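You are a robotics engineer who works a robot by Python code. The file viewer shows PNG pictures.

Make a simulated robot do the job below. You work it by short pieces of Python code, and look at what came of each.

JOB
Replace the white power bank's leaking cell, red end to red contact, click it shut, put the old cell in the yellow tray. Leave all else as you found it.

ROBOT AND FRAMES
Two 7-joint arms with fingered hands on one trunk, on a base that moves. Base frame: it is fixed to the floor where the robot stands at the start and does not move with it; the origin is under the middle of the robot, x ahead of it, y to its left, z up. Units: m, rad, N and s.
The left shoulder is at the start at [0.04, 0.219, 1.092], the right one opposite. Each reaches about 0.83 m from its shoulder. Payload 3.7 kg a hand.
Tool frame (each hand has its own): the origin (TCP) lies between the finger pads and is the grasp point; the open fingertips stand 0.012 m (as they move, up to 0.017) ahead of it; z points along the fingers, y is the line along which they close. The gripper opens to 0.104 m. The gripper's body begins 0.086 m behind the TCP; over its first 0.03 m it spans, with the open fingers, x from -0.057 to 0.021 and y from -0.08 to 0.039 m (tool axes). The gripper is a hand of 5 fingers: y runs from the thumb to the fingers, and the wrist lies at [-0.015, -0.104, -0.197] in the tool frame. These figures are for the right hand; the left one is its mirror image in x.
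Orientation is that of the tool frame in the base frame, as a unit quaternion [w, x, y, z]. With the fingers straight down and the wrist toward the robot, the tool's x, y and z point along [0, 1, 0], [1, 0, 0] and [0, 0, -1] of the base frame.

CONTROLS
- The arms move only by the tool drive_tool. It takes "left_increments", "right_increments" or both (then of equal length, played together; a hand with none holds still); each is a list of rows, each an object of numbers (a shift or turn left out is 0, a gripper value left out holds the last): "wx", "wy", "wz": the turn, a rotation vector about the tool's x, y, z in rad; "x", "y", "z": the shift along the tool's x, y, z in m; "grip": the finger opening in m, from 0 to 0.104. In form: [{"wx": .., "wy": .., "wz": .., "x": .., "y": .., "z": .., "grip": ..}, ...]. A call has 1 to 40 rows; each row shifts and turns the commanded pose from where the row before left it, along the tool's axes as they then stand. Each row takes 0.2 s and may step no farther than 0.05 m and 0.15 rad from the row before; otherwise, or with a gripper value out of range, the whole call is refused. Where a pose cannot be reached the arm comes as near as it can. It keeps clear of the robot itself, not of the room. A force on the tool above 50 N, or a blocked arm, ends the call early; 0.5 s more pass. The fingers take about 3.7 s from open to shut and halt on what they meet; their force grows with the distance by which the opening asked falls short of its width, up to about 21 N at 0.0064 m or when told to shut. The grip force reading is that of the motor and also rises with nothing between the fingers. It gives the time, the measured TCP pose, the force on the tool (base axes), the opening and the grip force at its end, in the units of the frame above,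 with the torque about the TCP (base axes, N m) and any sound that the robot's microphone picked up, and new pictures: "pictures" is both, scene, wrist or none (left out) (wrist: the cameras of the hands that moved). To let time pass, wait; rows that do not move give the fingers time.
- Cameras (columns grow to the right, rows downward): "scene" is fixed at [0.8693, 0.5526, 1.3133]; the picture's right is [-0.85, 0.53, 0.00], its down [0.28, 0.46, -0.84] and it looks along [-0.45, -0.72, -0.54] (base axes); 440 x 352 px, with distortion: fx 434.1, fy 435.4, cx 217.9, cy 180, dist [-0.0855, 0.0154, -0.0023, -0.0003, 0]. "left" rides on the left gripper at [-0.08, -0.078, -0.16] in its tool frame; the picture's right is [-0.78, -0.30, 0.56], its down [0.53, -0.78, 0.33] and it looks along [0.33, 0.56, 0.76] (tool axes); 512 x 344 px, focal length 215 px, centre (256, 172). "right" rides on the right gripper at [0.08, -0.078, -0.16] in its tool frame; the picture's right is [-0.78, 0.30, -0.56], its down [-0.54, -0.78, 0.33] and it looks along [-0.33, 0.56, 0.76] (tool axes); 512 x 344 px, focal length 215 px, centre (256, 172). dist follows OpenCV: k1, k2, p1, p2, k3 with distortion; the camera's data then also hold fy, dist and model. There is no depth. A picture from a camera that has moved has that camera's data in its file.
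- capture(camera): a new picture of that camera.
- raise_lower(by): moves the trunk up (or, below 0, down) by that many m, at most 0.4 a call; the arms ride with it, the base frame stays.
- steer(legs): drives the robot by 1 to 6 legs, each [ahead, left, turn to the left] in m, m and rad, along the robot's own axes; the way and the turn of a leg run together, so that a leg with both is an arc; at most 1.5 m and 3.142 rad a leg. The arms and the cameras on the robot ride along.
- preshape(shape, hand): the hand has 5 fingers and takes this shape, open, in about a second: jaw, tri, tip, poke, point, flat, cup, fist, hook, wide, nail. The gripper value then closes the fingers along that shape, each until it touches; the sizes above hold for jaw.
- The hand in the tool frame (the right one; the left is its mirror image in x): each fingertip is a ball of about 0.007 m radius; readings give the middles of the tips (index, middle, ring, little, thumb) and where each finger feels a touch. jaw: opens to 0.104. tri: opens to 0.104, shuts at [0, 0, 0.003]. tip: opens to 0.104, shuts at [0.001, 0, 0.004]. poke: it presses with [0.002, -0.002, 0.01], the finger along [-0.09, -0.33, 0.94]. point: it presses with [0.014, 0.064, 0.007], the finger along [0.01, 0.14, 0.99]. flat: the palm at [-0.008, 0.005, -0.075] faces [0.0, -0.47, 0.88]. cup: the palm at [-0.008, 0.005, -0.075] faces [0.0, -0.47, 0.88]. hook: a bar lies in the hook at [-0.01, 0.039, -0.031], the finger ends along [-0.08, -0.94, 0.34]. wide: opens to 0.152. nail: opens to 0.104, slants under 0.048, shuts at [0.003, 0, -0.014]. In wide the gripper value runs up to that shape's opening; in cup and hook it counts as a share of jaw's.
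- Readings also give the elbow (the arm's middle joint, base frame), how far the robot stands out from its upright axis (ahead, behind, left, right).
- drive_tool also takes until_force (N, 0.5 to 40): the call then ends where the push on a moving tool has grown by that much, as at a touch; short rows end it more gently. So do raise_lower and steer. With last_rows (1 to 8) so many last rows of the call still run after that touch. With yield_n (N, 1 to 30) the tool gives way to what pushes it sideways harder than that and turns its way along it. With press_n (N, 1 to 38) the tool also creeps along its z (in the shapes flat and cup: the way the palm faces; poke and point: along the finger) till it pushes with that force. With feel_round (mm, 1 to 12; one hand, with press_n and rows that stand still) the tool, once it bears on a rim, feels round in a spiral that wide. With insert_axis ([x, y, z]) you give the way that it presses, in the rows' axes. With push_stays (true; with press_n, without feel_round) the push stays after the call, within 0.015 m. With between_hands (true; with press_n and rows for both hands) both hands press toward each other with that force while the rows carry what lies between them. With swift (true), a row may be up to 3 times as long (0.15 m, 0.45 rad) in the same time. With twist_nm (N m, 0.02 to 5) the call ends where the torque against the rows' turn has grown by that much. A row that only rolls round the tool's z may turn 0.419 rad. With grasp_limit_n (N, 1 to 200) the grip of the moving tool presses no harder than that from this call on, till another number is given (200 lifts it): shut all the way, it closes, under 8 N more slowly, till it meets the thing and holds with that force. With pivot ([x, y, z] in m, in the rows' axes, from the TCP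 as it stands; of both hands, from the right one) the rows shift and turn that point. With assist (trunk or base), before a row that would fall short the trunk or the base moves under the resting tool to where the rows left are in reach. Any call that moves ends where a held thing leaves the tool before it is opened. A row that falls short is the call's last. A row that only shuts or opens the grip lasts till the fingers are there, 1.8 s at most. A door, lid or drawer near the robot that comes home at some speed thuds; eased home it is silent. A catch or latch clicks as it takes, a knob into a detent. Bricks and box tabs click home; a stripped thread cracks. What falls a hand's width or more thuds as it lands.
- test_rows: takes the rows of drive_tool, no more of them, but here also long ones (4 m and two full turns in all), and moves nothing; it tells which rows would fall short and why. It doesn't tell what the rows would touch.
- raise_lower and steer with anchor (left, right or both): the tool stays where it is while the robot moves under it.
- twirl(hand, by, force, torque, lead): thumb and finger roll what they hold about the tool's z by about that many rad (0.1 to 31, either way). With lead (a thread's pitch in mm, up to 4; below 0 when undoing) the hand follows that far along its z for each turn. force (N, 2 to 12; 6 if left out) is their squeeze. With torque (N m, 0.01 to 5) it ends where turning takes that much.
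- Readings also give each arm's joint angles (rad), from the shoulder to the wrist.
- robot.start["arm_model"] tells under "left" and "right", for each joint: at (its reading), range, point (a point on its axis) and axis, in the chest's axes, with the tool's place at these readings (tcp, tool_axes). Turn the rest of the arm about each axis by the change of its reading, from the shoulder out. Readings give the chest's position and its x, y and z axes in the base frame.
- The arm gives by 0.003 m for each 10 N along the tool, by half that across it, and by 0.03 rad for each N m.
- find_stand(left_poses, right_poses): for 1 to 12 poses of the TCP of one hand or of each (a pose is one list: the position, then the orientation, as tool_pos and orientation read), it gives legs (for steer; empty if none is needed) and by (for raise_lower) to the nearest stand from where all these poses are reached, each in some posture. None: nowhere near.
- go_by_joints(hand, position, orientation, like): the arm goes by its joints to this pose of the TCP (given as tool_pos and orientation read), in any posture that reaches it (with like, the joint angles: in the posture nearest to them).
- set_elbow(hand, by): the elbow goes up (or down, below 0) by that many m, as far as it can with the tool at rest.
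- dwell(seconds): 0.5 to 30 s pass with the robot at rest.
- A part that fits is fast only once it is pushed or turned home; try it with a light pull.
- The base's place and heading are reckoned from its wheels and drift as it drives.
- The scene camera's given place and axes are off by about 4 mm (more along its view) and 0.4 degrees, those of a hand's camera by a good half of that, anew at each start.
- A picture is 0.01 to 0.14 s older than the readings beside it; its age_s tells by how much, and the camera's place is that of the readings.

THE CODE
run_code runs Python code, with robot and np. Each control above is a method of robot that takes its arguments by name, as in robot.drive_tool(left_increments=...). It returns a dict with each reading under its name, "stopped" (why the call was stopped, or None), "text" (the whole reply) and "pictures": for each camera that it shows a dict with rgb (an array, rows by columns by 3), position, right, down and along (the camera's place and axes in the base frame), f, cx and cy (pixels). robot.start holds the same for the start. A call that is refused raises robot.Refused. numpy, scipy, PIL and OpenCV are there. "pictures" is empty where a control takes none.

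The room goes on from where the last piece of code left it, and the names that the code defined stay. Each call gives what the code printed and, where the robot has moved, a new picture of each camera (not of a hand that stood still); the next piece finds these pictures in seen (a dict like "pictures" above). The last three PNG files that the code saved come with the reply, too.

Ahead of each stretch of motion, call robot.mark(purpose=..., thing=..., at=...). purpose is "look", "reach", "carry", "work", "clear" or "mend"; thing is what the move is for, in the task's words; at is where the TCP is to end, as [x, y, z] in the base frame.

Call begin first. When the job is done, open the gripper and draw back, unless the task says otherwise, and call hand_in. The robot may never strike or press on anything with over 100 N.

Request:
begin()

```text
The code runs in /workdir/runs/start0.
t: 0.0
left_tool_pos: [0.489, 0.216, 0.9756]
left_orientation: [0.0, 0.707, 0.707, -0.001]
left_wrist_force: [0.6, -0.4, -0.8]
left_moment: [0.0, -0.02, -0.03]
left_gripper_width: 0.1034
left_grasp_force: 0.1
left_shape: jaw
left_fingertips: [[-0.0059, 0.0579, 0.0031], [0.0112, 0.0587, 0.0037], [0.0275, 0.06, 0.0], [0.0435, 0.0572, -0.0189], [0.0, -0.0594, 0.0026]]
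left_joint angles: [1.192, 0.833, -0.791, 2.044, 0.976, -1.758, 0.89]
left_elbow: [0.2511, 0.4429, 1.0235]
right_tool_pos: [0.4921, -0.2004, 1.028]
right_orientation: [0.0, 0.707, 0.707, 0.0]
right_wrist_force: [-0.2, 0.1, 0.5]
right_moment: [0.01, -0.01, 0.03]
right_gripper_width: 0.1038
right_grasp_force: 0.1
right_shape: jaw
right_fingertips: [[0.0056, 0.0581, 0.0035], [-0.0108, 0.0586, 0.0042], [-0.0279, 0.0589, 0.0007], [-0.0426, 0.0569, -0.0191], [-0.0009, -0.0597, 0.0012]]
right_joint angles: [1.435, 0.801, -0.916, 1.967, -2.04, 1.789, -2.204]
right_elbow: [0.2723, -0.4382, 1.0702]
trunk travel left (down, up): [-0.33, 0.142]
robot x, y, heading: [0.0009, 0.0025, 0.003]
stands out: [0.569, 0.384, 0.522, 0.513]
chest position: [0.0023, -0.0003, 1.0913]
chest axes: [[1.0, 0.0, -0.0019], [0.0, 1.0, -0.0001], [0.0019, 0.0001, 1.0]]
at 0 s; pictures: scene, right, left
```

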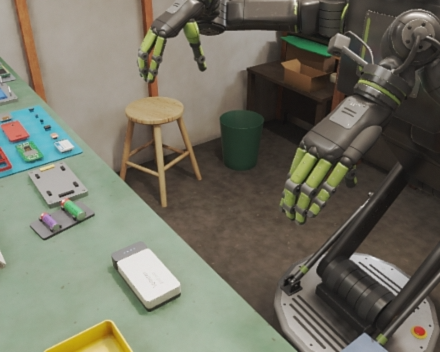

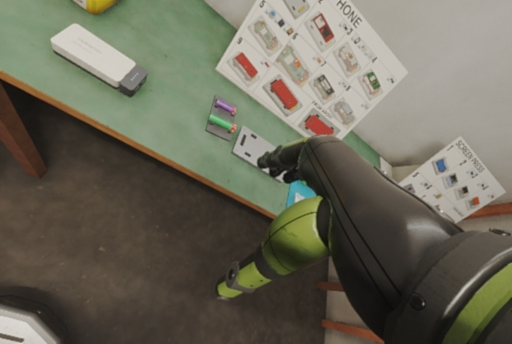

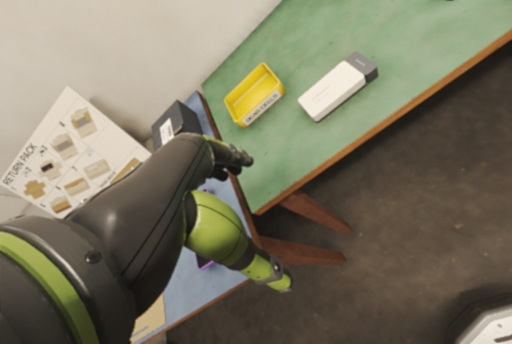

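```python
from PIL import Image
import cv2, json
print(robot.start.keys())
P=robot.start['pictures']
for k,v in P.items():
    print(k,{a:(b if a!='rgb' else b.shape) for a,b in v.items()})
print(robot.start['arm_model'])
def up(pic,name,box=None,s=3):
    im=Image.fromarray(np.asarray(pic['rgb']).astype(np.uint8))
    if box: im=im.crop(box)
    im=im.resize((int(im.width*s),int(im.height*s)),Image.BICUBIC); im.save(name)
up(P['scene'],'s.png',(0,130,220,352),5)
up(P['right'],'r.png',(30,0,300,190),5)
up(P['left'],'l.png',(200,20,420,170),6)
```

```text
dict_keys(['stopped', 'text', 't', 'left_tool_pos', 'left_orientation', 'left_wrist_force', 'left_moment', 'left_gripper_width', 'left_grasp_force', 'left_shape', 'left_fingertips', 'left_joint angles', 'left_elbow', 'right_tool_pos', 'right_orientation', 'right_wrist_force', 'right_moment', 'right_gripper_width', 'right_grasp_force', 'right_shape', 'right_fingertips', 'right_joint angles', 'right_elbow', 'trunk travel left (down, up)', 'robot x, y, heading', 'stands out', 'chest position', 'chest axes', 'pictures', 'arm_model'])
scene {'position': array([0.8693, 0.5526, 1.3133]), 'right': array([-0.8486,  0.529 ,  0.    ]), 'down': array([ 0.2848,  0.4568, -0.8428]), 'along': array([-0.4458, -0.7152, -0.5383]), 'f': 434.1, 'cx': 217.9, 'cy': 180.0, 'fy': 435.4, 'dist': array([-0.0855,  0.0154, -0.0023, -0.0003,  0.    ]), 'model': 'radial', 'age_s': 0.043, 'rgb': (352, 440, 3)}
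right {'position': array([ 0.4149, -0.1176,  1.1882]), 'right': array([ 0.2964, -0.7768,  0.5557]), 'down': array([-0.7777, -0.5341, -0.3316]), 'along': array([ 0.5544, -0.3339, -0.7624]), 'f': 214.6, 'cx': 256.0, 'cy': 172.0, 'age_s': 0.022, 'rgb': (344, 512, 3)}
left {'position': array([0.4147, 0.1351, 1.1364]), 'right': array([-0.2958, -0.7763, -0.5568]), 'down': array([-0.7771,  0.5345, -0.3323]), 'along': array([ 0.5554,  0.3344, -0.7613]), 'f': 214.6, 'cx': 256.0, 'cy': 172.0, 'age_s': 0.026, 'rgb': (344, 512, 3)}
{'left': {'at': [1.19206, 0.83287, -0.79116, 2.04378, 0.97581, -1.75807, 0.88925], 'range': [[-1.15192, 2.96706], [-0.40143, 2.56563], [-2.56563, 2.56563], [0.03491, 2.51327], [-2.86234, 2.86234], [-2.00713, 2.00713], [-3.00197, 3.00197]], 'point': [[0.0379, 0.1505, 0.0007], [0.0379, 0.219, 0.0007], [0.0974, 0.2895, -0.0229], [0.2513, 0.4442, -0.0686], [0.3049, 0.3815, -0.0199], [0.3808, 0.2296, 0.0841], [0.414, 0.2296, 0.0403]], 'axis': [[0.0, -1.0, -0.0001], [0.3679, -0.0001, 0.9299], [-0.6255, -0.7399, 0.2474], [0.222, -0.4728, -0.8527], [-0.3809, 0.763, -0.5223], [-0.6189, -0.63, -0.469], [-0.604, 0.0, 0.797]], 'slides': [False, False, False, False, False, False, False], 'tcp': [0.4857, 0.2146, -0.1129], 'tool_axes': [[-0.0001, 1.0, 0.0], [1.0, 0.0001, 0.0027], [0.0027, 0.0, -1.0]]}, 'right': {'at': [1.43379, 0.80146, -0.91612, 1.96716, -2.04012, 1.78879, -2.20522], 'range': [[-1.15192, 2.96706], [-0.40143, 2.56563], [-2.56563, 2.56563], [0.03491, 2.51327], [-2.86234, 2.86234], [-2.00713, 2.00713], [-3.00197, 3.00197]], 'point': [[0.0379, -0.1507, 0.0006], [0.0379, -0.2192, 0.0006], [0.1035, -0.2876, -0.0083], [0.2695, -0.4361, -0.0185], [0.3182, -0.3714, 0.0327], [0.3839, -0.2148, 0.1366], [0.4172, -0.2148, 0.0928]], 'axis': [[0.0, -1.0, -0.0001], [-0.1346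, 0.0001, -0.9909], [0.6893, -0.7184, -0.0937], [-0.3266, -0.4236, 0.8449], [0.3304, 0.7864, 0.522], [-0.642, 0.5926, -0.4864], [0.6041, 0.0002, -0.7969]], 'slides': [False, False, False, False, False, False, False], 'tcp': [0.4889, -0.1998, -0.0603], 'tool_axes': [[-0.0002, 1.0, 0.0002], [1.0, 0.0002, 0.0028], [0.0028, 0.0002, -1.0]]}}
at 0 s; pictures: s.png, r.png, l.png
```

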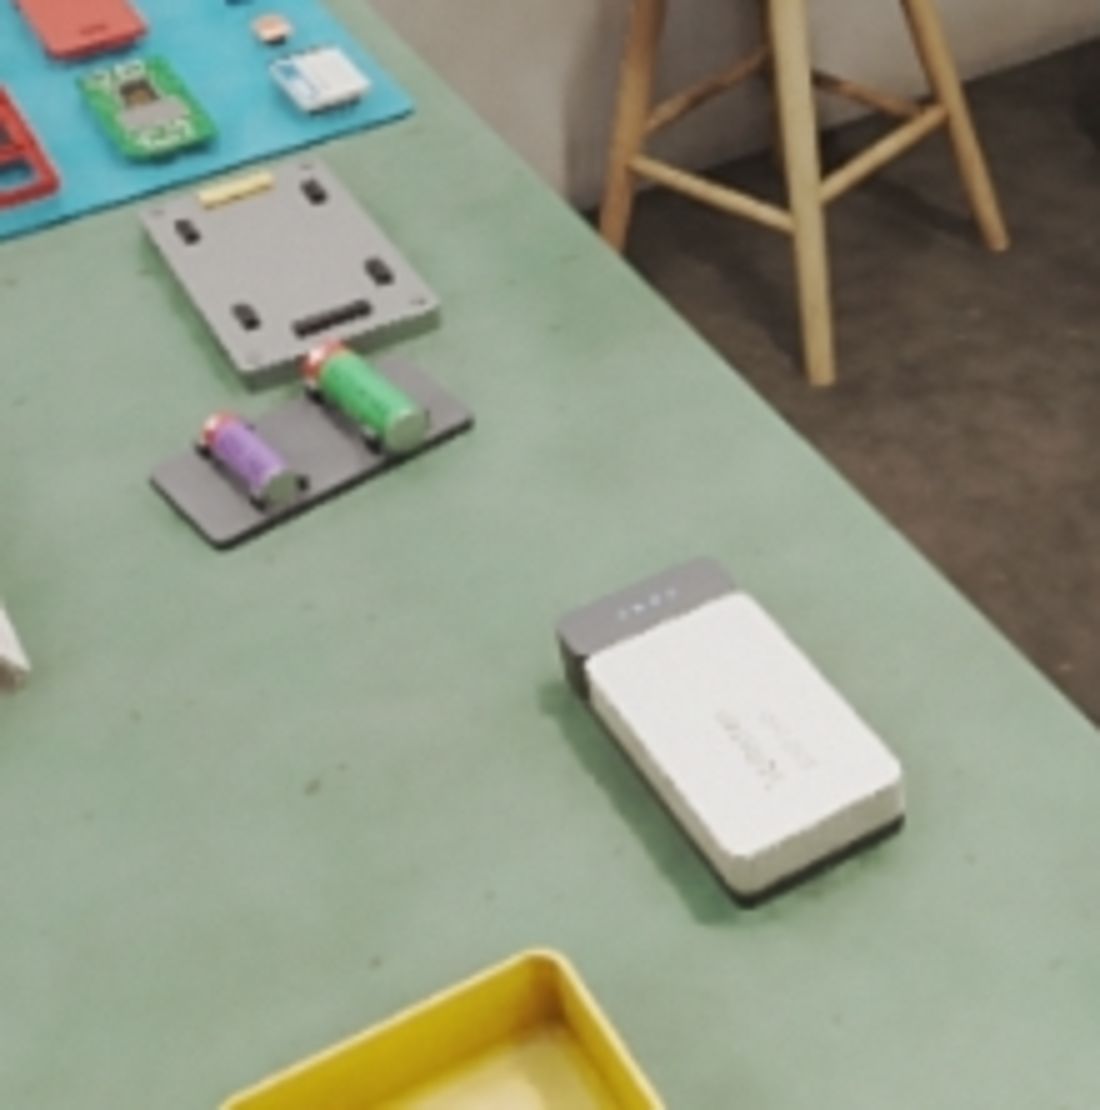

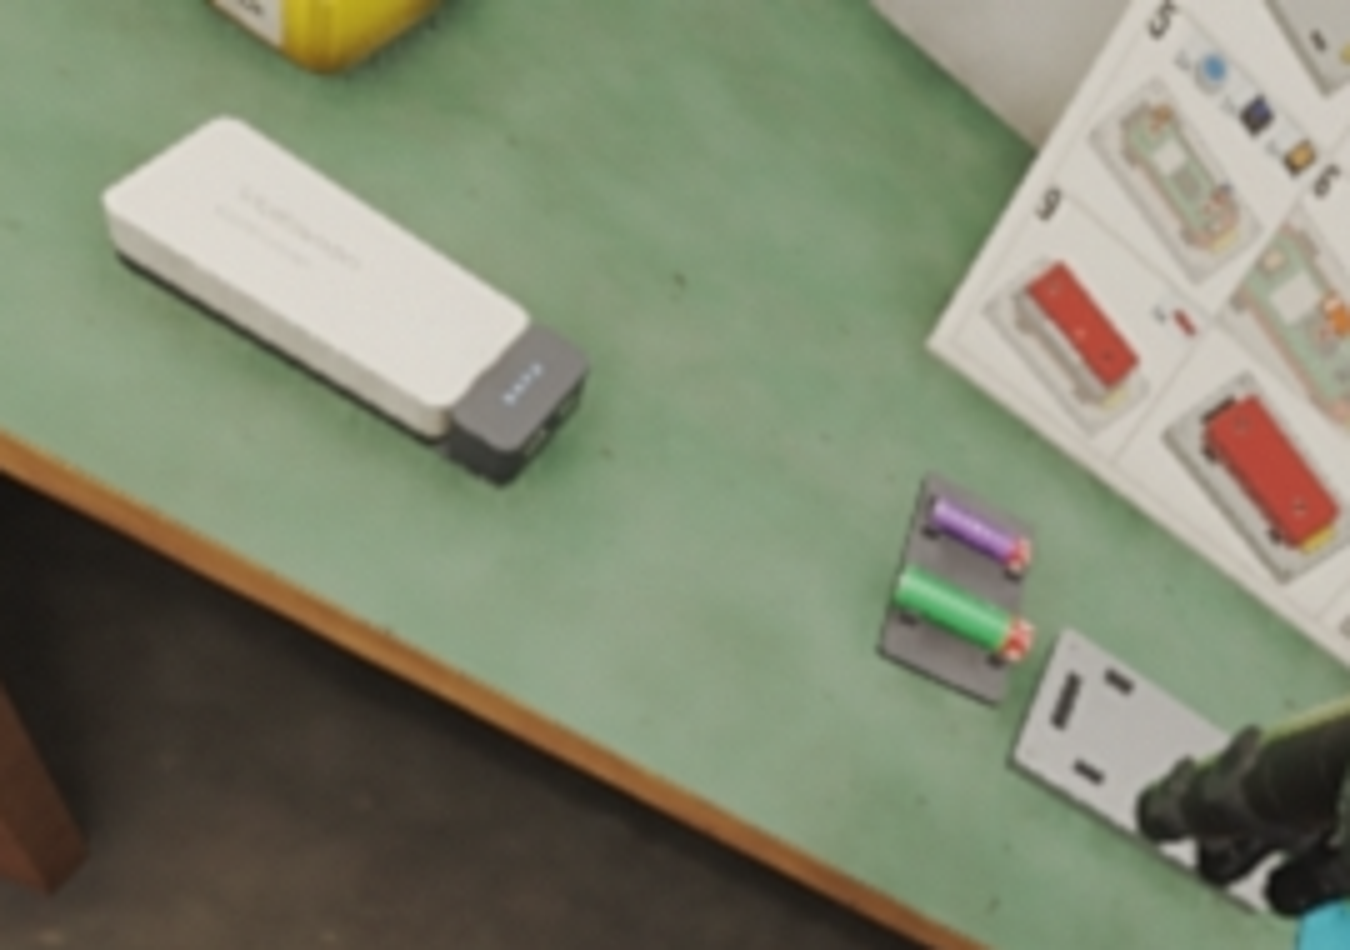

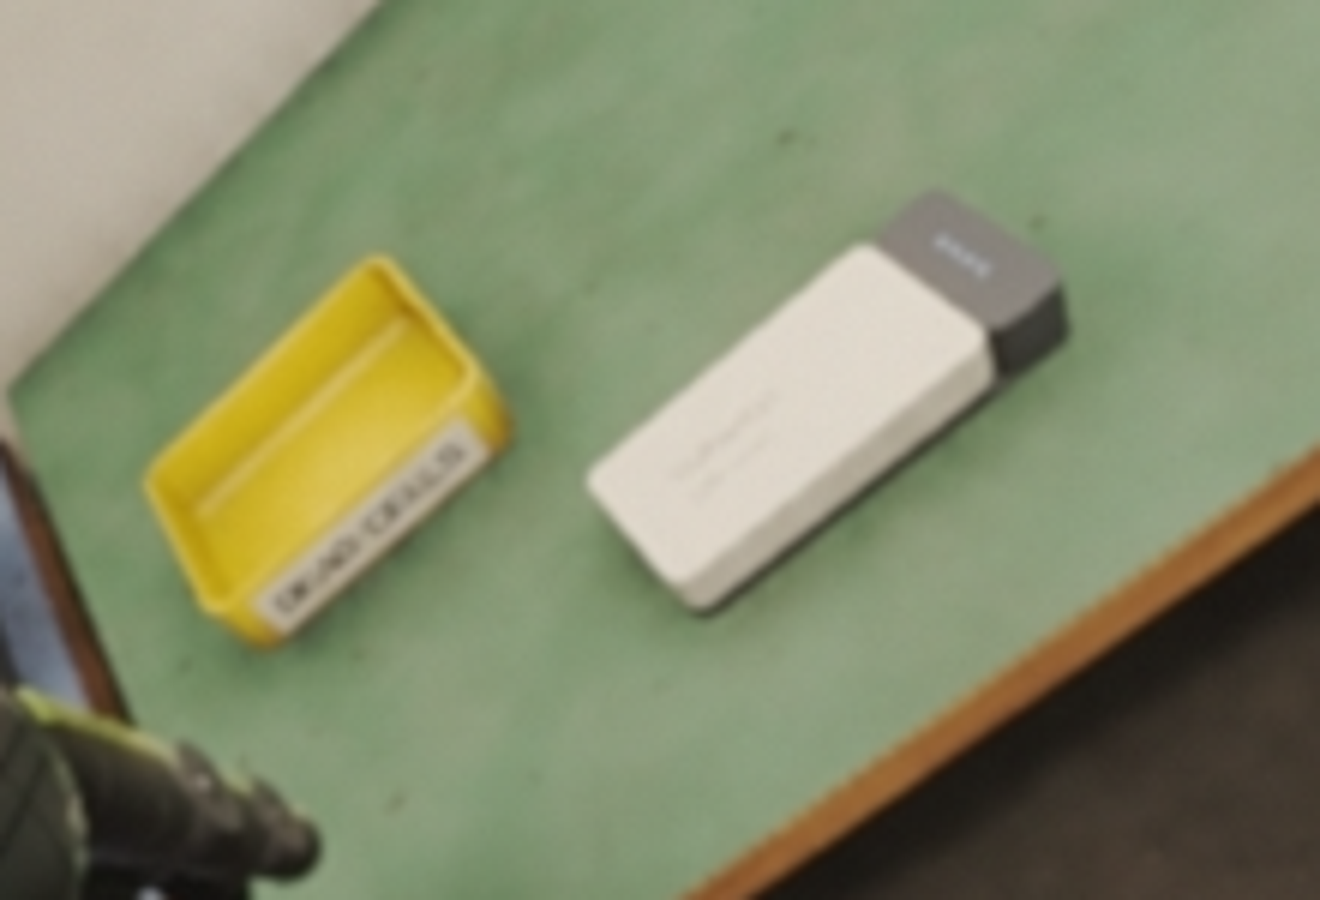

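```python
from scipy.spatial.transform import Rotation as Rot
def ray(pic,u,v):
    f=pic['f'];fy=pic.get('fy',f)
    if pic.get('dist') is not None:
        K=np.array([[f,0,pic['cx']],[0,fy,pic['cy']],[0,0,1.]])
        x,y=cv2.undistortPoints(np.array([[[u,v]]],float),K,np.array(pic['dist'],float)).ravel()
    else:
        x=(u-pic['cx'])/f;y=(v-pic['cy'])/fy
    d=np.array(pic['right'])*x+np.array(pic['down'])*y+np.array(pic['along'])
    return np.array(pic['position'],float),d/np.linalg.norm(d)
def proj(pic,p):
    p=np.atleast_2d(p)-np.array(pic['position'])
    c=np.stack([p@pic['right'],p@pic['down'],p@pic['along']],1)
    f=pic['f'];fy=pic.get('fy',f)
    x=c[:,0]/c[:,2];y=c[:,1]/c[:,2]
    if pic.get('dist') is not None:
        k1,k2,p1,p2,k3=pic['dist'];r2=x*x+y*y;k=1+k1*r2+k2*r2**2+k3*r2**3
        x,y=x*k+2*p1*x*y+p2*(r2+2*x*x),y*k+p1*(r2+2*y*y)+2*p2*x*y
    return np.stack([x*f+pic['cx'],y*fy+pic['cy']],1)
def tri(obs):
    A=np.zeros((3,3));b=np.zeros(3);rs=[]
    for pic,u,v in obs:
        o,d=ray(pic,u,v);M=np.eye(3)-np.outer(d,d);A+=M;b+=M@o;rs.append((o,M))
    p=np.linalg.solve(A,b)
    return p.round(4),[round(float(np.linalg.norm(M@(p-o))),4) for o,M in rs]
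def onz(pic,u,v,z):
    o,d=ray(pic,u,v);return (o+d*(z-o[2])/d[2]).round(4)
def px(box,s,u,v): return (box[0]+u/s-0.5,box[1]+v/s-0.5)
P0=P
S=lambda u,v:(P0['scene'],)+px((0,130),5,u,v)
Rr=lambda u,v:(P0['right'],)+px((30,0),5,u,v)
L=lambda u,v:(P0['left'],)+px((200,20),6,u,v)
print('leds',tri([S(648,603),Rr(522,384),L(962,256)]))
print('lid far-head',tri([S(588,660),Rr(531,320),L(862,243)]))
print('lid near-head',tri([S(745,592),Rr(437,408),L(988,330)]))
print('lid near-tail',tri([S(903,775),Rr(103,198),L(682,585)]))
print('lid far-tail',tri([S(738,857),Rr(226,116),L(586,480)]))
print('bottom near tail',tri([S(905,825),Rr(118,262),L(705,617)]))
print('green red end',tri([S(322,358),Rr(1022,640)]))
print('green - end',tri([S(405,430),Rr(900,585)]))
print('purple red end',tri([S(218,428),Rr(1020,555)]))
print('purple - end',tri([S(282,487),Rr(937,510)]))
print('plate',tri([S(222,545),Rr(930,473)]),tri([S(473,420),Rr(880,652)]))
print('spot',tri([S(312,786),Rr(679,280),L(787,137)]))
print('tray corner',tri([S(545,953),L(475,372)]))
```

```text
leds (array([0.7056, 0.0182, 0.8262]), [0.0051, 0.0046, 0.0036])
lid far-head (array([0.7332, 0.0327, 0.8261]), [0.0044, 0.0046, 0.0038])
lid near-head (array([0.6757, 0.0289, 0.8269]), [0.004, 0.0052, 0.0032])
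lid near-tail (array([0.6686, 0.1293, 0.8262]), [0.0042, 0.0034, 0.0023])
lid far-tail (array([0.7253, 0.1343, 0.8269]), [0.0046, 0.0041, 0.0029])
bottom near tail (array([0.6688, 0.1283, 0.8035]), [0.004, 0.0053, 0.0038])
green red end (array([ 0.7582, -0.1914,  0.819 ]), [0.0055, 0.0055])
green - end (array([ 0.7432, -0.1331,  0.8162]), [0.005, 0.005])
purple red end (array([ 0.8047, -0.1717,  0.8156]), [0.0053, 0.0053])
purple - end (array([ 0.7934, -0.1277,  0.8142]), [0.0033, 0.0033])
plate (array([ 0.8196, -0.1162,  0.8057]), [0.0039, 0.0039]) (array([ 0.7154, -0.1418,  0.8046]), [0.0049, 0.0049])
spot (array([0.8231, 0.0174, 0.8022]), [0.0054, 0.0043, 0.0031])
tray corner (array([0.7897, 0.1458, 0.8386]), [0.0017, 0.0017])
at 0 s; pictures: none, as the robot has not moved
```

```python
zt=0.802
print('edge',onz(*Rr(0,432),zt),onz(*Rr(985,948),zt),onz(*L(1318,442),zt),onz(*L(682,898),zt),onz(*S(1098,728),zt),onz(*S(370,0),zt))
print('table corner', onz(P0['left'],252,213,zt), onz(P0['left'],201,85,zt))
print('tray rim',[onz(*L(u,v),0.836) for u,v in [(378,255),(475,372),(212,612),(145,480)]])
print('tray bottom',[onz(*L(u,v),zt) for u,v in [(513,430),(265,647)]])
for z in (0.1,0.2,0.25): print('base front',z,onz(P0['scene'],275,305,z),onz(P0['left'],450,335,z),onz(P0['right'],55,335,z))
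print('legs',onz(P0['left'],350,230,0),onz(P0['left'],345,260,0),onz(P0['right'],40,175,0))
up(P0['scene'],'s.png',None,3);up(P0['left'],'l.png',None,3);up(P0['right'],'r.png',None,3)
q=[0,.7071,.7071,0]
print(robot.find_stand(left_poses=[[0.70,0.08,0.815]+q,[0.68,0.25,0.82]+q],right_poses=[[0.70,0.08,0.815]+q,[0.75,-0.16,0.815]+q,[0.82,0.2,0.83]+q]))
```

```text
edge [0.5907 0.1048 0.802 ] [ 0.6165 -0.238   0.802 ] [ 0.6085 -0.0072  0.802 ] [0.5945 0.1796 0.802 ] [0.5968 0.1191 0.802 ] [ 0.6437 -0.5474  0.802 ]
table corner [0.5841 0.3203 0.802 ] [1.0686 0.3539 0.802 ]
tray rim [array([0.8816, 0.1533, 0.836 ]), array([0.791, 0.147, 0.836]), array([0.7817, 0.2715, 0.836 ]), array([0.8732, 0.279 , 0.836 ])]
tray bottom [array([0.7946, 0.1483, 0.802 ]), array([0.7866, 0.2707, 0.802 ])]
base front 0.1 [ 0.1317 -0.2414  0.1   ] [0.2082 0.1615 0.1   ] [ 0.1923 -0.1261  0.1   ]
base front 0.2 [ 0.1925 -0.1759  0.2   ] [0.2281 0.1589 0.2   ] [ 0.2128 -0.1253  0.2   ]
base front 0.25 [ 0.2229 -0.1432  0.25  ] [0.2381 0.1577 0.25  ] [ 0.223  -0.1249  0.25  ]
legs [0.6387 0.2792 0.    ] [0.5296 0.3684 0.    ] [0.6346 0.277  0.    ]
{'stopped': None, 'text': 'legs: [[0.225, 0.225, 0.0]]\nby: 0.0', 'legs': [[0.225, 0.225, 0.0]], 'by': 0.0, 'pictures': {}}
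at 0 s; pictures: scene, s.png, l.png, r.png
```

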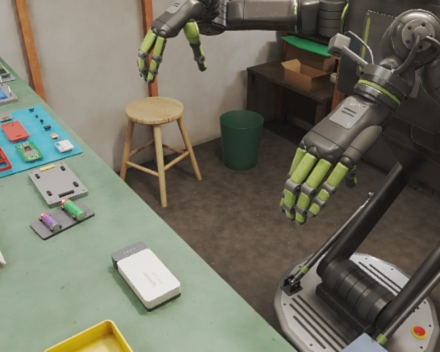

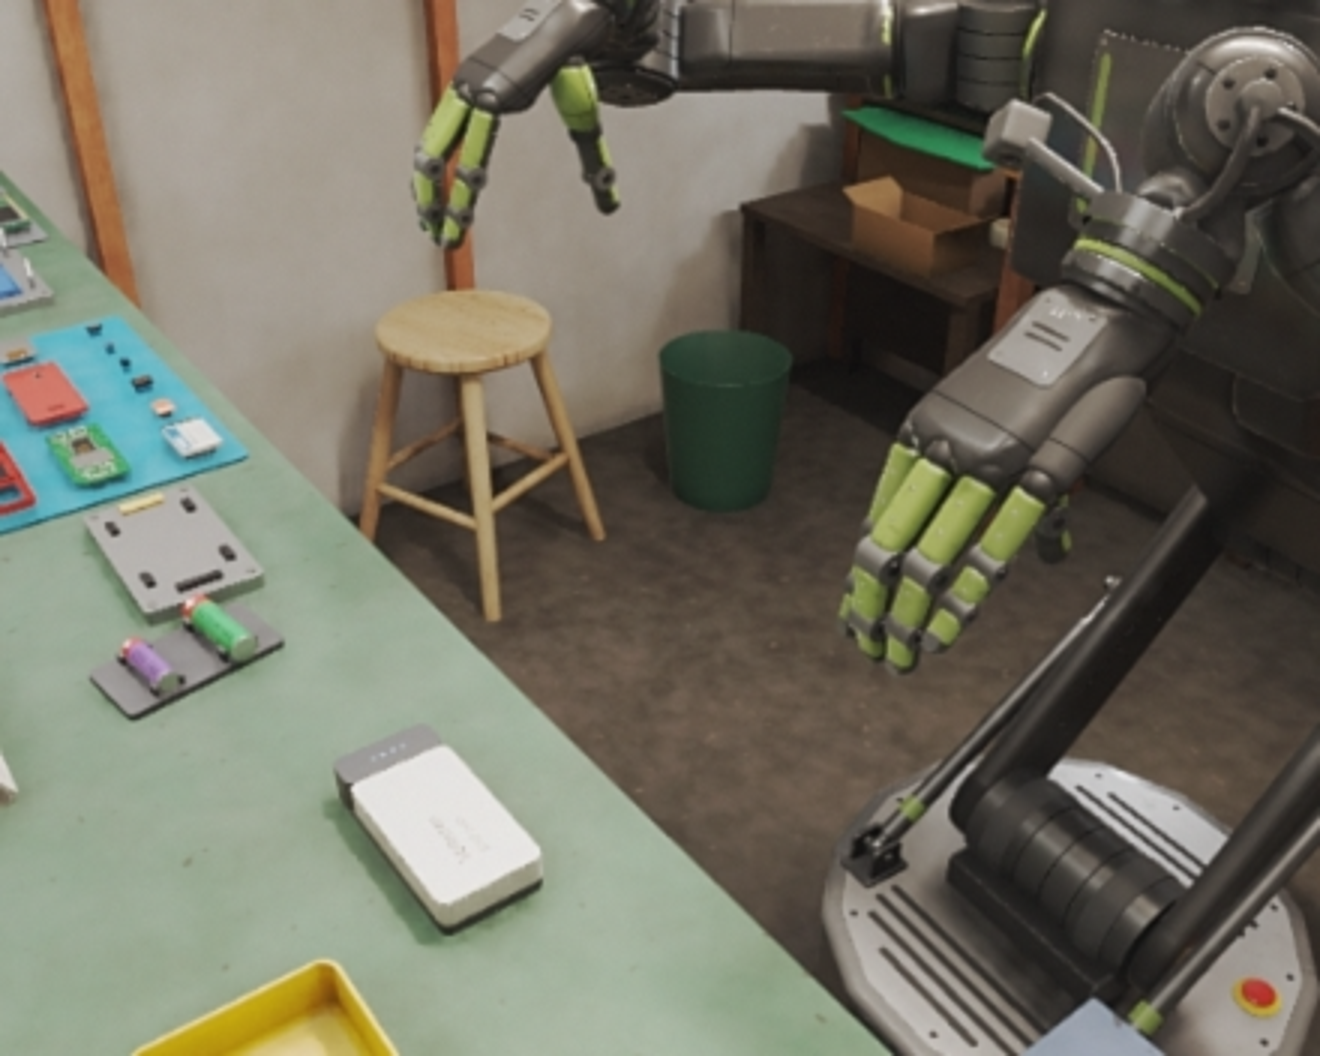

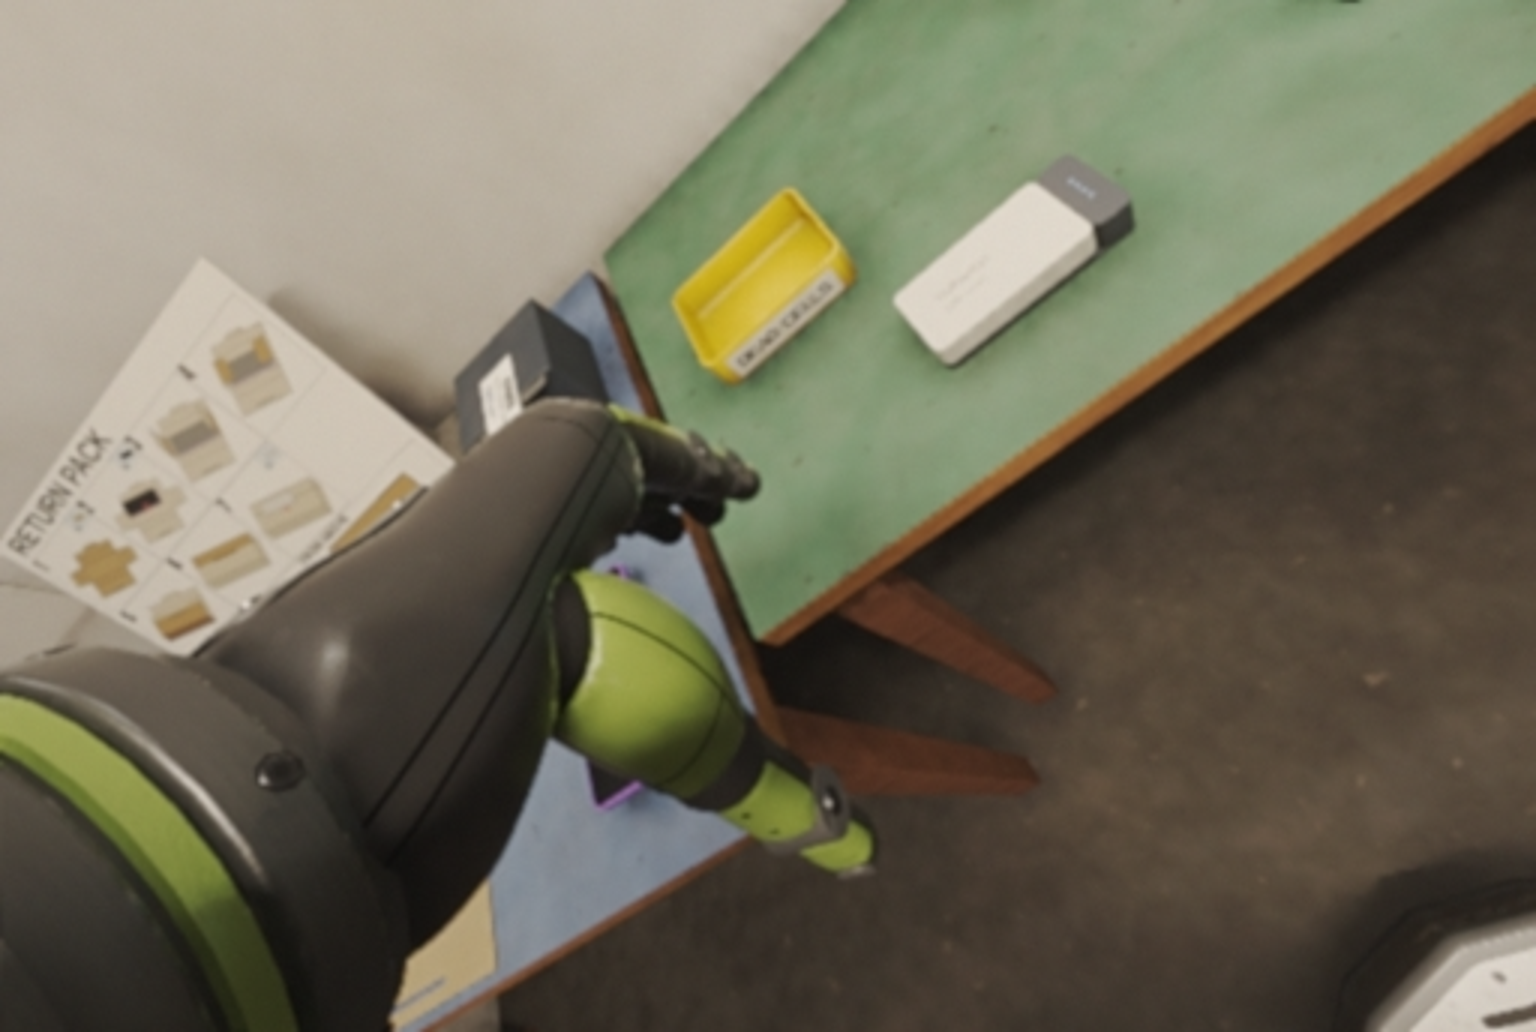

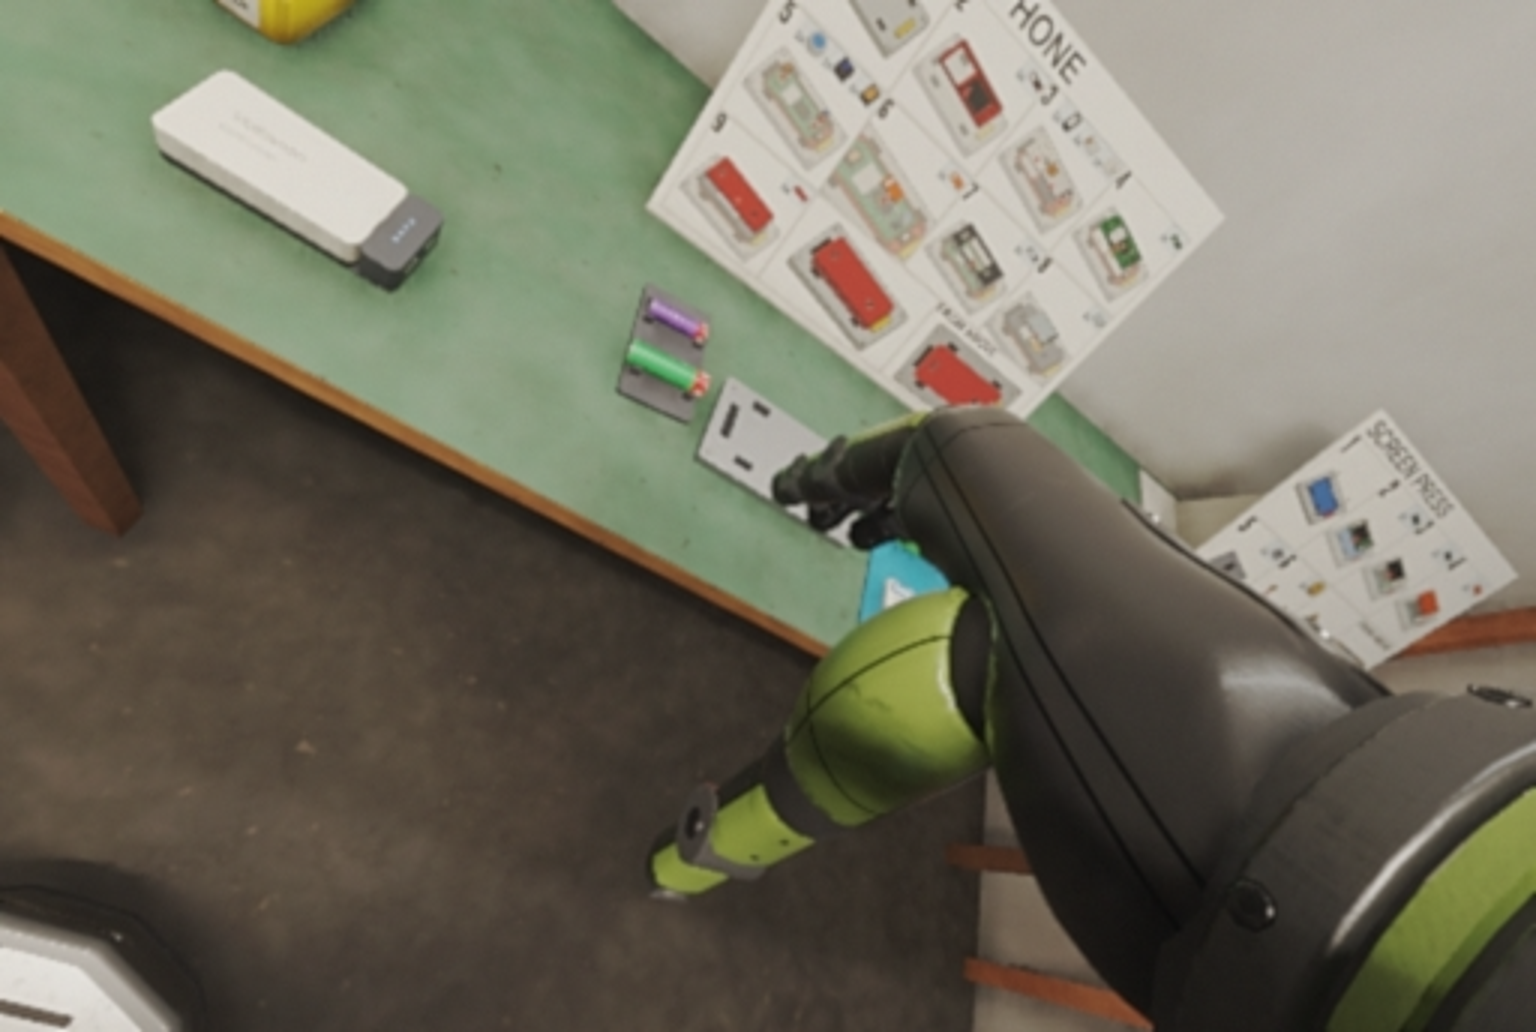

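```python
from scipy.optimize import least_squares
AM=robot.start['arm_model']
def fk(h,q):
    m=AM[h];Rm=np.eye(3);t=np.zeros(3);pts=[]
    for i in range(7):
        p=np.array(m['point'][i]);a=np.array(m['axis'][i]);a/=np.linalg.norm(a)
        pts.append(Rm@p+t)
        Ri=Rot.from_rotvec(a*(q[i]-m['at'][i])).as_matrix()
        t=Rm@(p-Ri@p)+t;Rm=Rm@Ri
    return Rm@np.array(m['tcp'])+t,Rm@np.array(m['tool_axes']).T,pts
def ik(h,p,R,chest,q0=None):
    m=AM[h];lo,hi=np.array(m['range']).T;q0=np.array(m['at'] if q0 is None else q0)
    def f(q):
        pp,RR,_=fk(h,q)
        return np.r_[(pp+chest-p)*10,Rot.from_matrix(RR@R.T).as_rotvec()*2,0.01*(q-q0)]
    s=least_squares(f,q0,bounds=(lo,hi))
    return s.x.round(2),round(float(np.linalg.norm(s.fun[:6])),4),(fk(h,s.x)[2][3]+chest).round(3)
R0=np.array([[0,1,0],[1,0,0],[0,0,-1.]]).T
def Rt(yaw=0,pitch=0,roll=0):
    # yaw about base z (deg); pitch about tool x; roll about tool y
    return Rot.from_euler('z',yaw,degrees=True).as_matrix()@R0@Rot.from_euler('x',pitch,degrees=True).as_matrix()@Rot.from_euler('y',roll,degrees=True).as_matrix()
def q2R(q): return Rot.from_quat([q[1],q[2],q[3],q[0]]).as_matrix()
def R2q(R):
    x,y,z,w=Rot.from_matrix(R).as_quat();return [w,x,y,z]
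print(Rt(80,-19.5)@np.array([-.09,-.33,.94]), Rt(80,-19.5)@np.array([-.015,-.104,-.197]))
for base in [(0.2,0.03),(0.24,0.04)]:
  ch=np.array([base[0],base[1],1.091]);print(base)
  for n,h,p,R in [('lid','left',[.70,.085,.815],Rt(4)),('lid aside','left',[.68,.24,.83],Rt(4)),('tray L','left',[.83,.21,.82],Rt(4)),
    ('hold','right',[.706,.018,.836],Rt(70,-19.5)),('hold90','right',[.706,.018,.836],Rt(90,-19.5)),('cell R','right',[.70,.08,.815],Rt(4)),('tray R','right',[.83,.2,.82],Rt(25)),('new','right',[.75,-.16,.815],Rt(14)),('new2','right',[.80,-.15,.815],Rt(14))]:
    print(n,*ik(h,np.array(p),R,ch))
```

```text
[ 0.08910272 -0.0129627  -0.99623927] [-0.01367053 -0.16391098  0.15098446]
(0.2, 0.03)
lid [ 1.    0.41 -1.14  1.86  0.47 -1.67  1.21] 0.0001 [0.493 0.358 0.937]
lid aside [ 0.87  0.87 -0.94  2.08  0.65 -1.5   1.04] 0.0 [0.411 0.482 0.961]
tray L [ 1.08  0.52 -1.01  1.39  0.64 -1.3   0.79] 0.0001 [0.494 0.392 0.968]
hold [ 1.87  0.48 -2.37  1.66 -2.59 -0.21 -2.  ] 0.0004 [ 0.517 -0.325  1.163]
hold90 [ 1.83  0.38 -2.4   1.38 -2.86 -0.68 -1.89] 0.0003 [ 0.531 -0.295  1.154]
cell R [ 1.15  0.17 -1.34  1.65 -2.59  1.57 -1.87] 0.0001 [ 0.529 -0.224  0.969]
tray R [ 1.39 -0.4  -1.43  0.37 -2.08  0.89 -2.71] 0.0047 [ 0.518 -0.047  1.045]
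new [ 1.04  0.8  -1.11  1.75 -2.29  1.17 -2.49] 0.0001 [ 0.444 -0.405  0.982]
new2 [ 1.1   0.67 -1.11  1.51 -2.26  1.13 -2.6 ] 0.0001 [ 0.474 -0.372  0.982]
(0.24, 0.04)
lid [ 0.97  0.4  -1.17  1.99  0.44 -1.77  1.29] 0.0001 [0.529 0.366 0.928]
lid aside [ 0.83  0.91 -0.95  2.23  0.62 -1.57  1.13] 0.0001 [0.439 0.499 0.96 ]
tray L [ 1.03  0.58 -1.01  1.6   0.62 -1.39  0.89] 0.0 [0.519 0.419 0.96 ]
hold [ 1.88  0.59 -2.36  1.84 -2.47 -0.11 -2.19] 0.0004 [ 0.541 -0.343  1.161]
hold90 [ 1.88  0.48 -2.42  1.59 -2.86 -0.57 -1.93] 0.0003 [ 0.557 -0.312  1.165]
cell R [ 1.12  0.22 -1.35  1.83 -2.62  1.66 -1.79] 0.0001 [ 0.563 -0.229  0.96 ]
tray R [ 1.28 -0.2  -1.3   0.88 -2.39  1.1  -2.47] 0.0002 [ 0.574 -0.098  1.008]
new [ 1.    0.91 -1.1   1.92 -2.31  1.18 -2.41] 0.0001 [ 0.459 -0.419  0.986]
new2 [ 1.05  0.78 -1.1   1.71 -2.28  1.16 -2.51] 0.0001 [ 0.489 -0.39   0.982]
at 0 s; pictures: none, as the robot has not moved
```

```python
print('poster',onz(P0['right'],215,70,zt),onz(P0['right'],305,137,zt))
robot.mark(purpose='reach',thing='white power bank',at=[0.729,0.256,0.976])
st=robot.steer(legs=[[0.24,0.04,0.0]])
print(st['text'])
```

```text
poster [ 0.8861 -0.0805  0.802 ] [ 0.9123 -0.3993  0.802 ]
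t: 2.5
left_tool_pos: [0.7205, 0.2532, 0.9759]
left_orientation: [0.0, 0.708, 0.706, -0.001]
left_wrist_force: [-0.4, -0.6, -1.0]
left_moment: [0.03, 0.01, 0.01]
left_gripper_width: 0.1034
left_grasp_force: 0.1
left_shape: jaw
left_fingertips: [[-0.0059, 0.0579, 0.0031], [0.0112, 0.0587, 0.0037], [0.0275, 0.06, 0.0], [0.0435, 0.0572, -0.0189], [0.0, -0.0594, 0.0026]]
left_joint angles: [1.192, 0.833, -0.791, 2.044, 0.977, -1.759, 0.89]
left_elbow: [0.483, 0.4833, 1.0245]
right_tool_pos: [0.7238, -0.1604, 1.0287]
right_orientation: [0.0, 0.708, 0.707, 0.0]
right_wrist_force: [-0.7, -1.2, 0.8]
right_moment: [-0.03, -0.01, 0.01]
right_gripper_width: 0.1038
right_grasp_force: 0.0
right_shape: jaw
right_fingertips: [[0.0056, 0.0581, 0.0035], [-0.0108, 0.0586, 0.0042], [-0.0279, 0.0589, 0.0007], [-0.0426, 0.0569, -0.0191], [-0.0009, -0.0597, 0.0012]]
right_joint angles: [1.435, 0.801, -0.916, 1.967, -2.039, 1.789, -2.206]
right_elbow: [0.501, -0.3986, 1.0745]
trunk travel left (down, up): [-0.33, 0.142]
robot x, y, heading: [0.2331, 0.0371, 0.002]
stands out: [0.569, 0.384, 0.522, 0.513]
chest position: [0.2337, 0.0398, 1.0917]
chest axes: [[1.0, -0.0015, -0.002], [0.0015, 1.0, -0.0001], [0.002, 0.0001, 1.0]]
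at 2 s; pictures: scene, right, left
```

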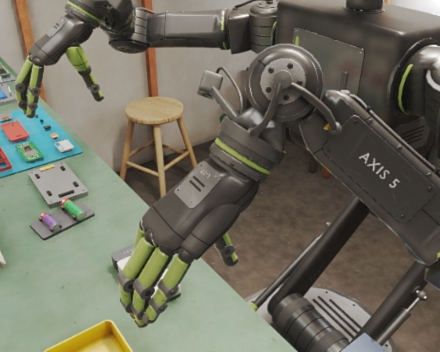

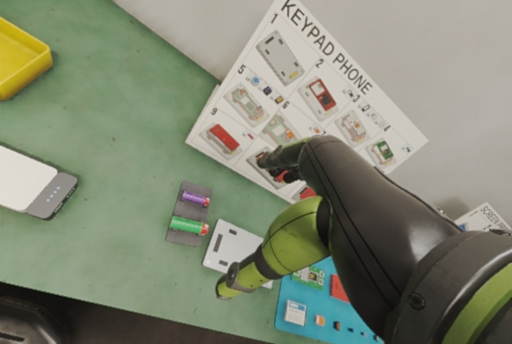

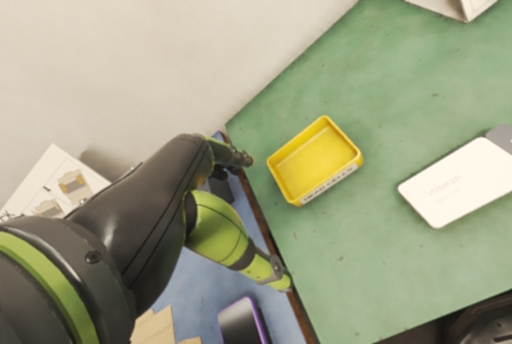

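```python
P1=dict(seen)
from PIL import ImageDraw
def ortho(pic,cx,cy,z,w=0.2,h=0.14,res=0.0002,grid=0.01,name=None):
    # picture: up = +x, left = +y
    W=int(w/res);H=int(h/res)
    ys=cy+w/2-(np.arange(W)+.5)*res; xs=cx+h/2-(np.arange(H)+.5)*res
    Y,X=np.meshgrid(ys,xs)
    uv=proj(pic,np.stack([X.ravel(),Y.ravel(),np.full(X.size,z)],1)).astype(np.float32)
    im=cv2.remap(np.asarray(pic['rgb']).astype(np.uint8),uv[:,0].reshape(H,W),uv[:,1].reshape(H,W),cv2.INTER_CUBIC)
    im=Image.fromarray(im);d=ImageDraw.Draw(im,'RGBA')
    if grid:
        for y in np.arange(np.ceil((cy-w/2)/grid),np.floor((cy+w/2)/grid)+1)*grid:
            u=(cy+w/2-y)/res;d.line([(u,0),(u,H)],fill=(0,0,255,50));d.text((u+2,2),'%.0f'%(y*1000),fill=(255,0,0,255))
        for x in np.arange(np.ceil((cx-h/2)/grid),np.floor((cx+h/2)/grid)+1)*grid:
            v=(cx+h/2-x)/res;d.line([(0,v),(W,v)],fill=(0,0,255,50));d.text((2,v+2),'%.0f'%(x*1000),fill=(255,0,0,255))
    if name: im.save(name)
    return im
def sheet(ims,name,cols=2):
    w=max(i.width for i in ims);h=max(i.height for i in ims);rows=(len(ims)+cols-1)//cols
    o=Image.new('RGB',(w*cols,h*rows))
    for k,i in enumerate(ims): o.paste(i,((k%cols)*w,(k//cols)*h))
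    o.save(name)
sheet([ortho(p,0.70,0.07,0.826,w=0.17,h=0.11,res=0.00025) for p in (P0['left'],P0['right'],P1['left'],P1['right'],P0['scene'])],'a.png')
up(P1['right'],'r.png',(0,120,240,270),6)
up(P1['left'],'l.png',(252,100,512,250),5)
```

```text
at 2 s; pictures: a.png, r.png, l.png
```

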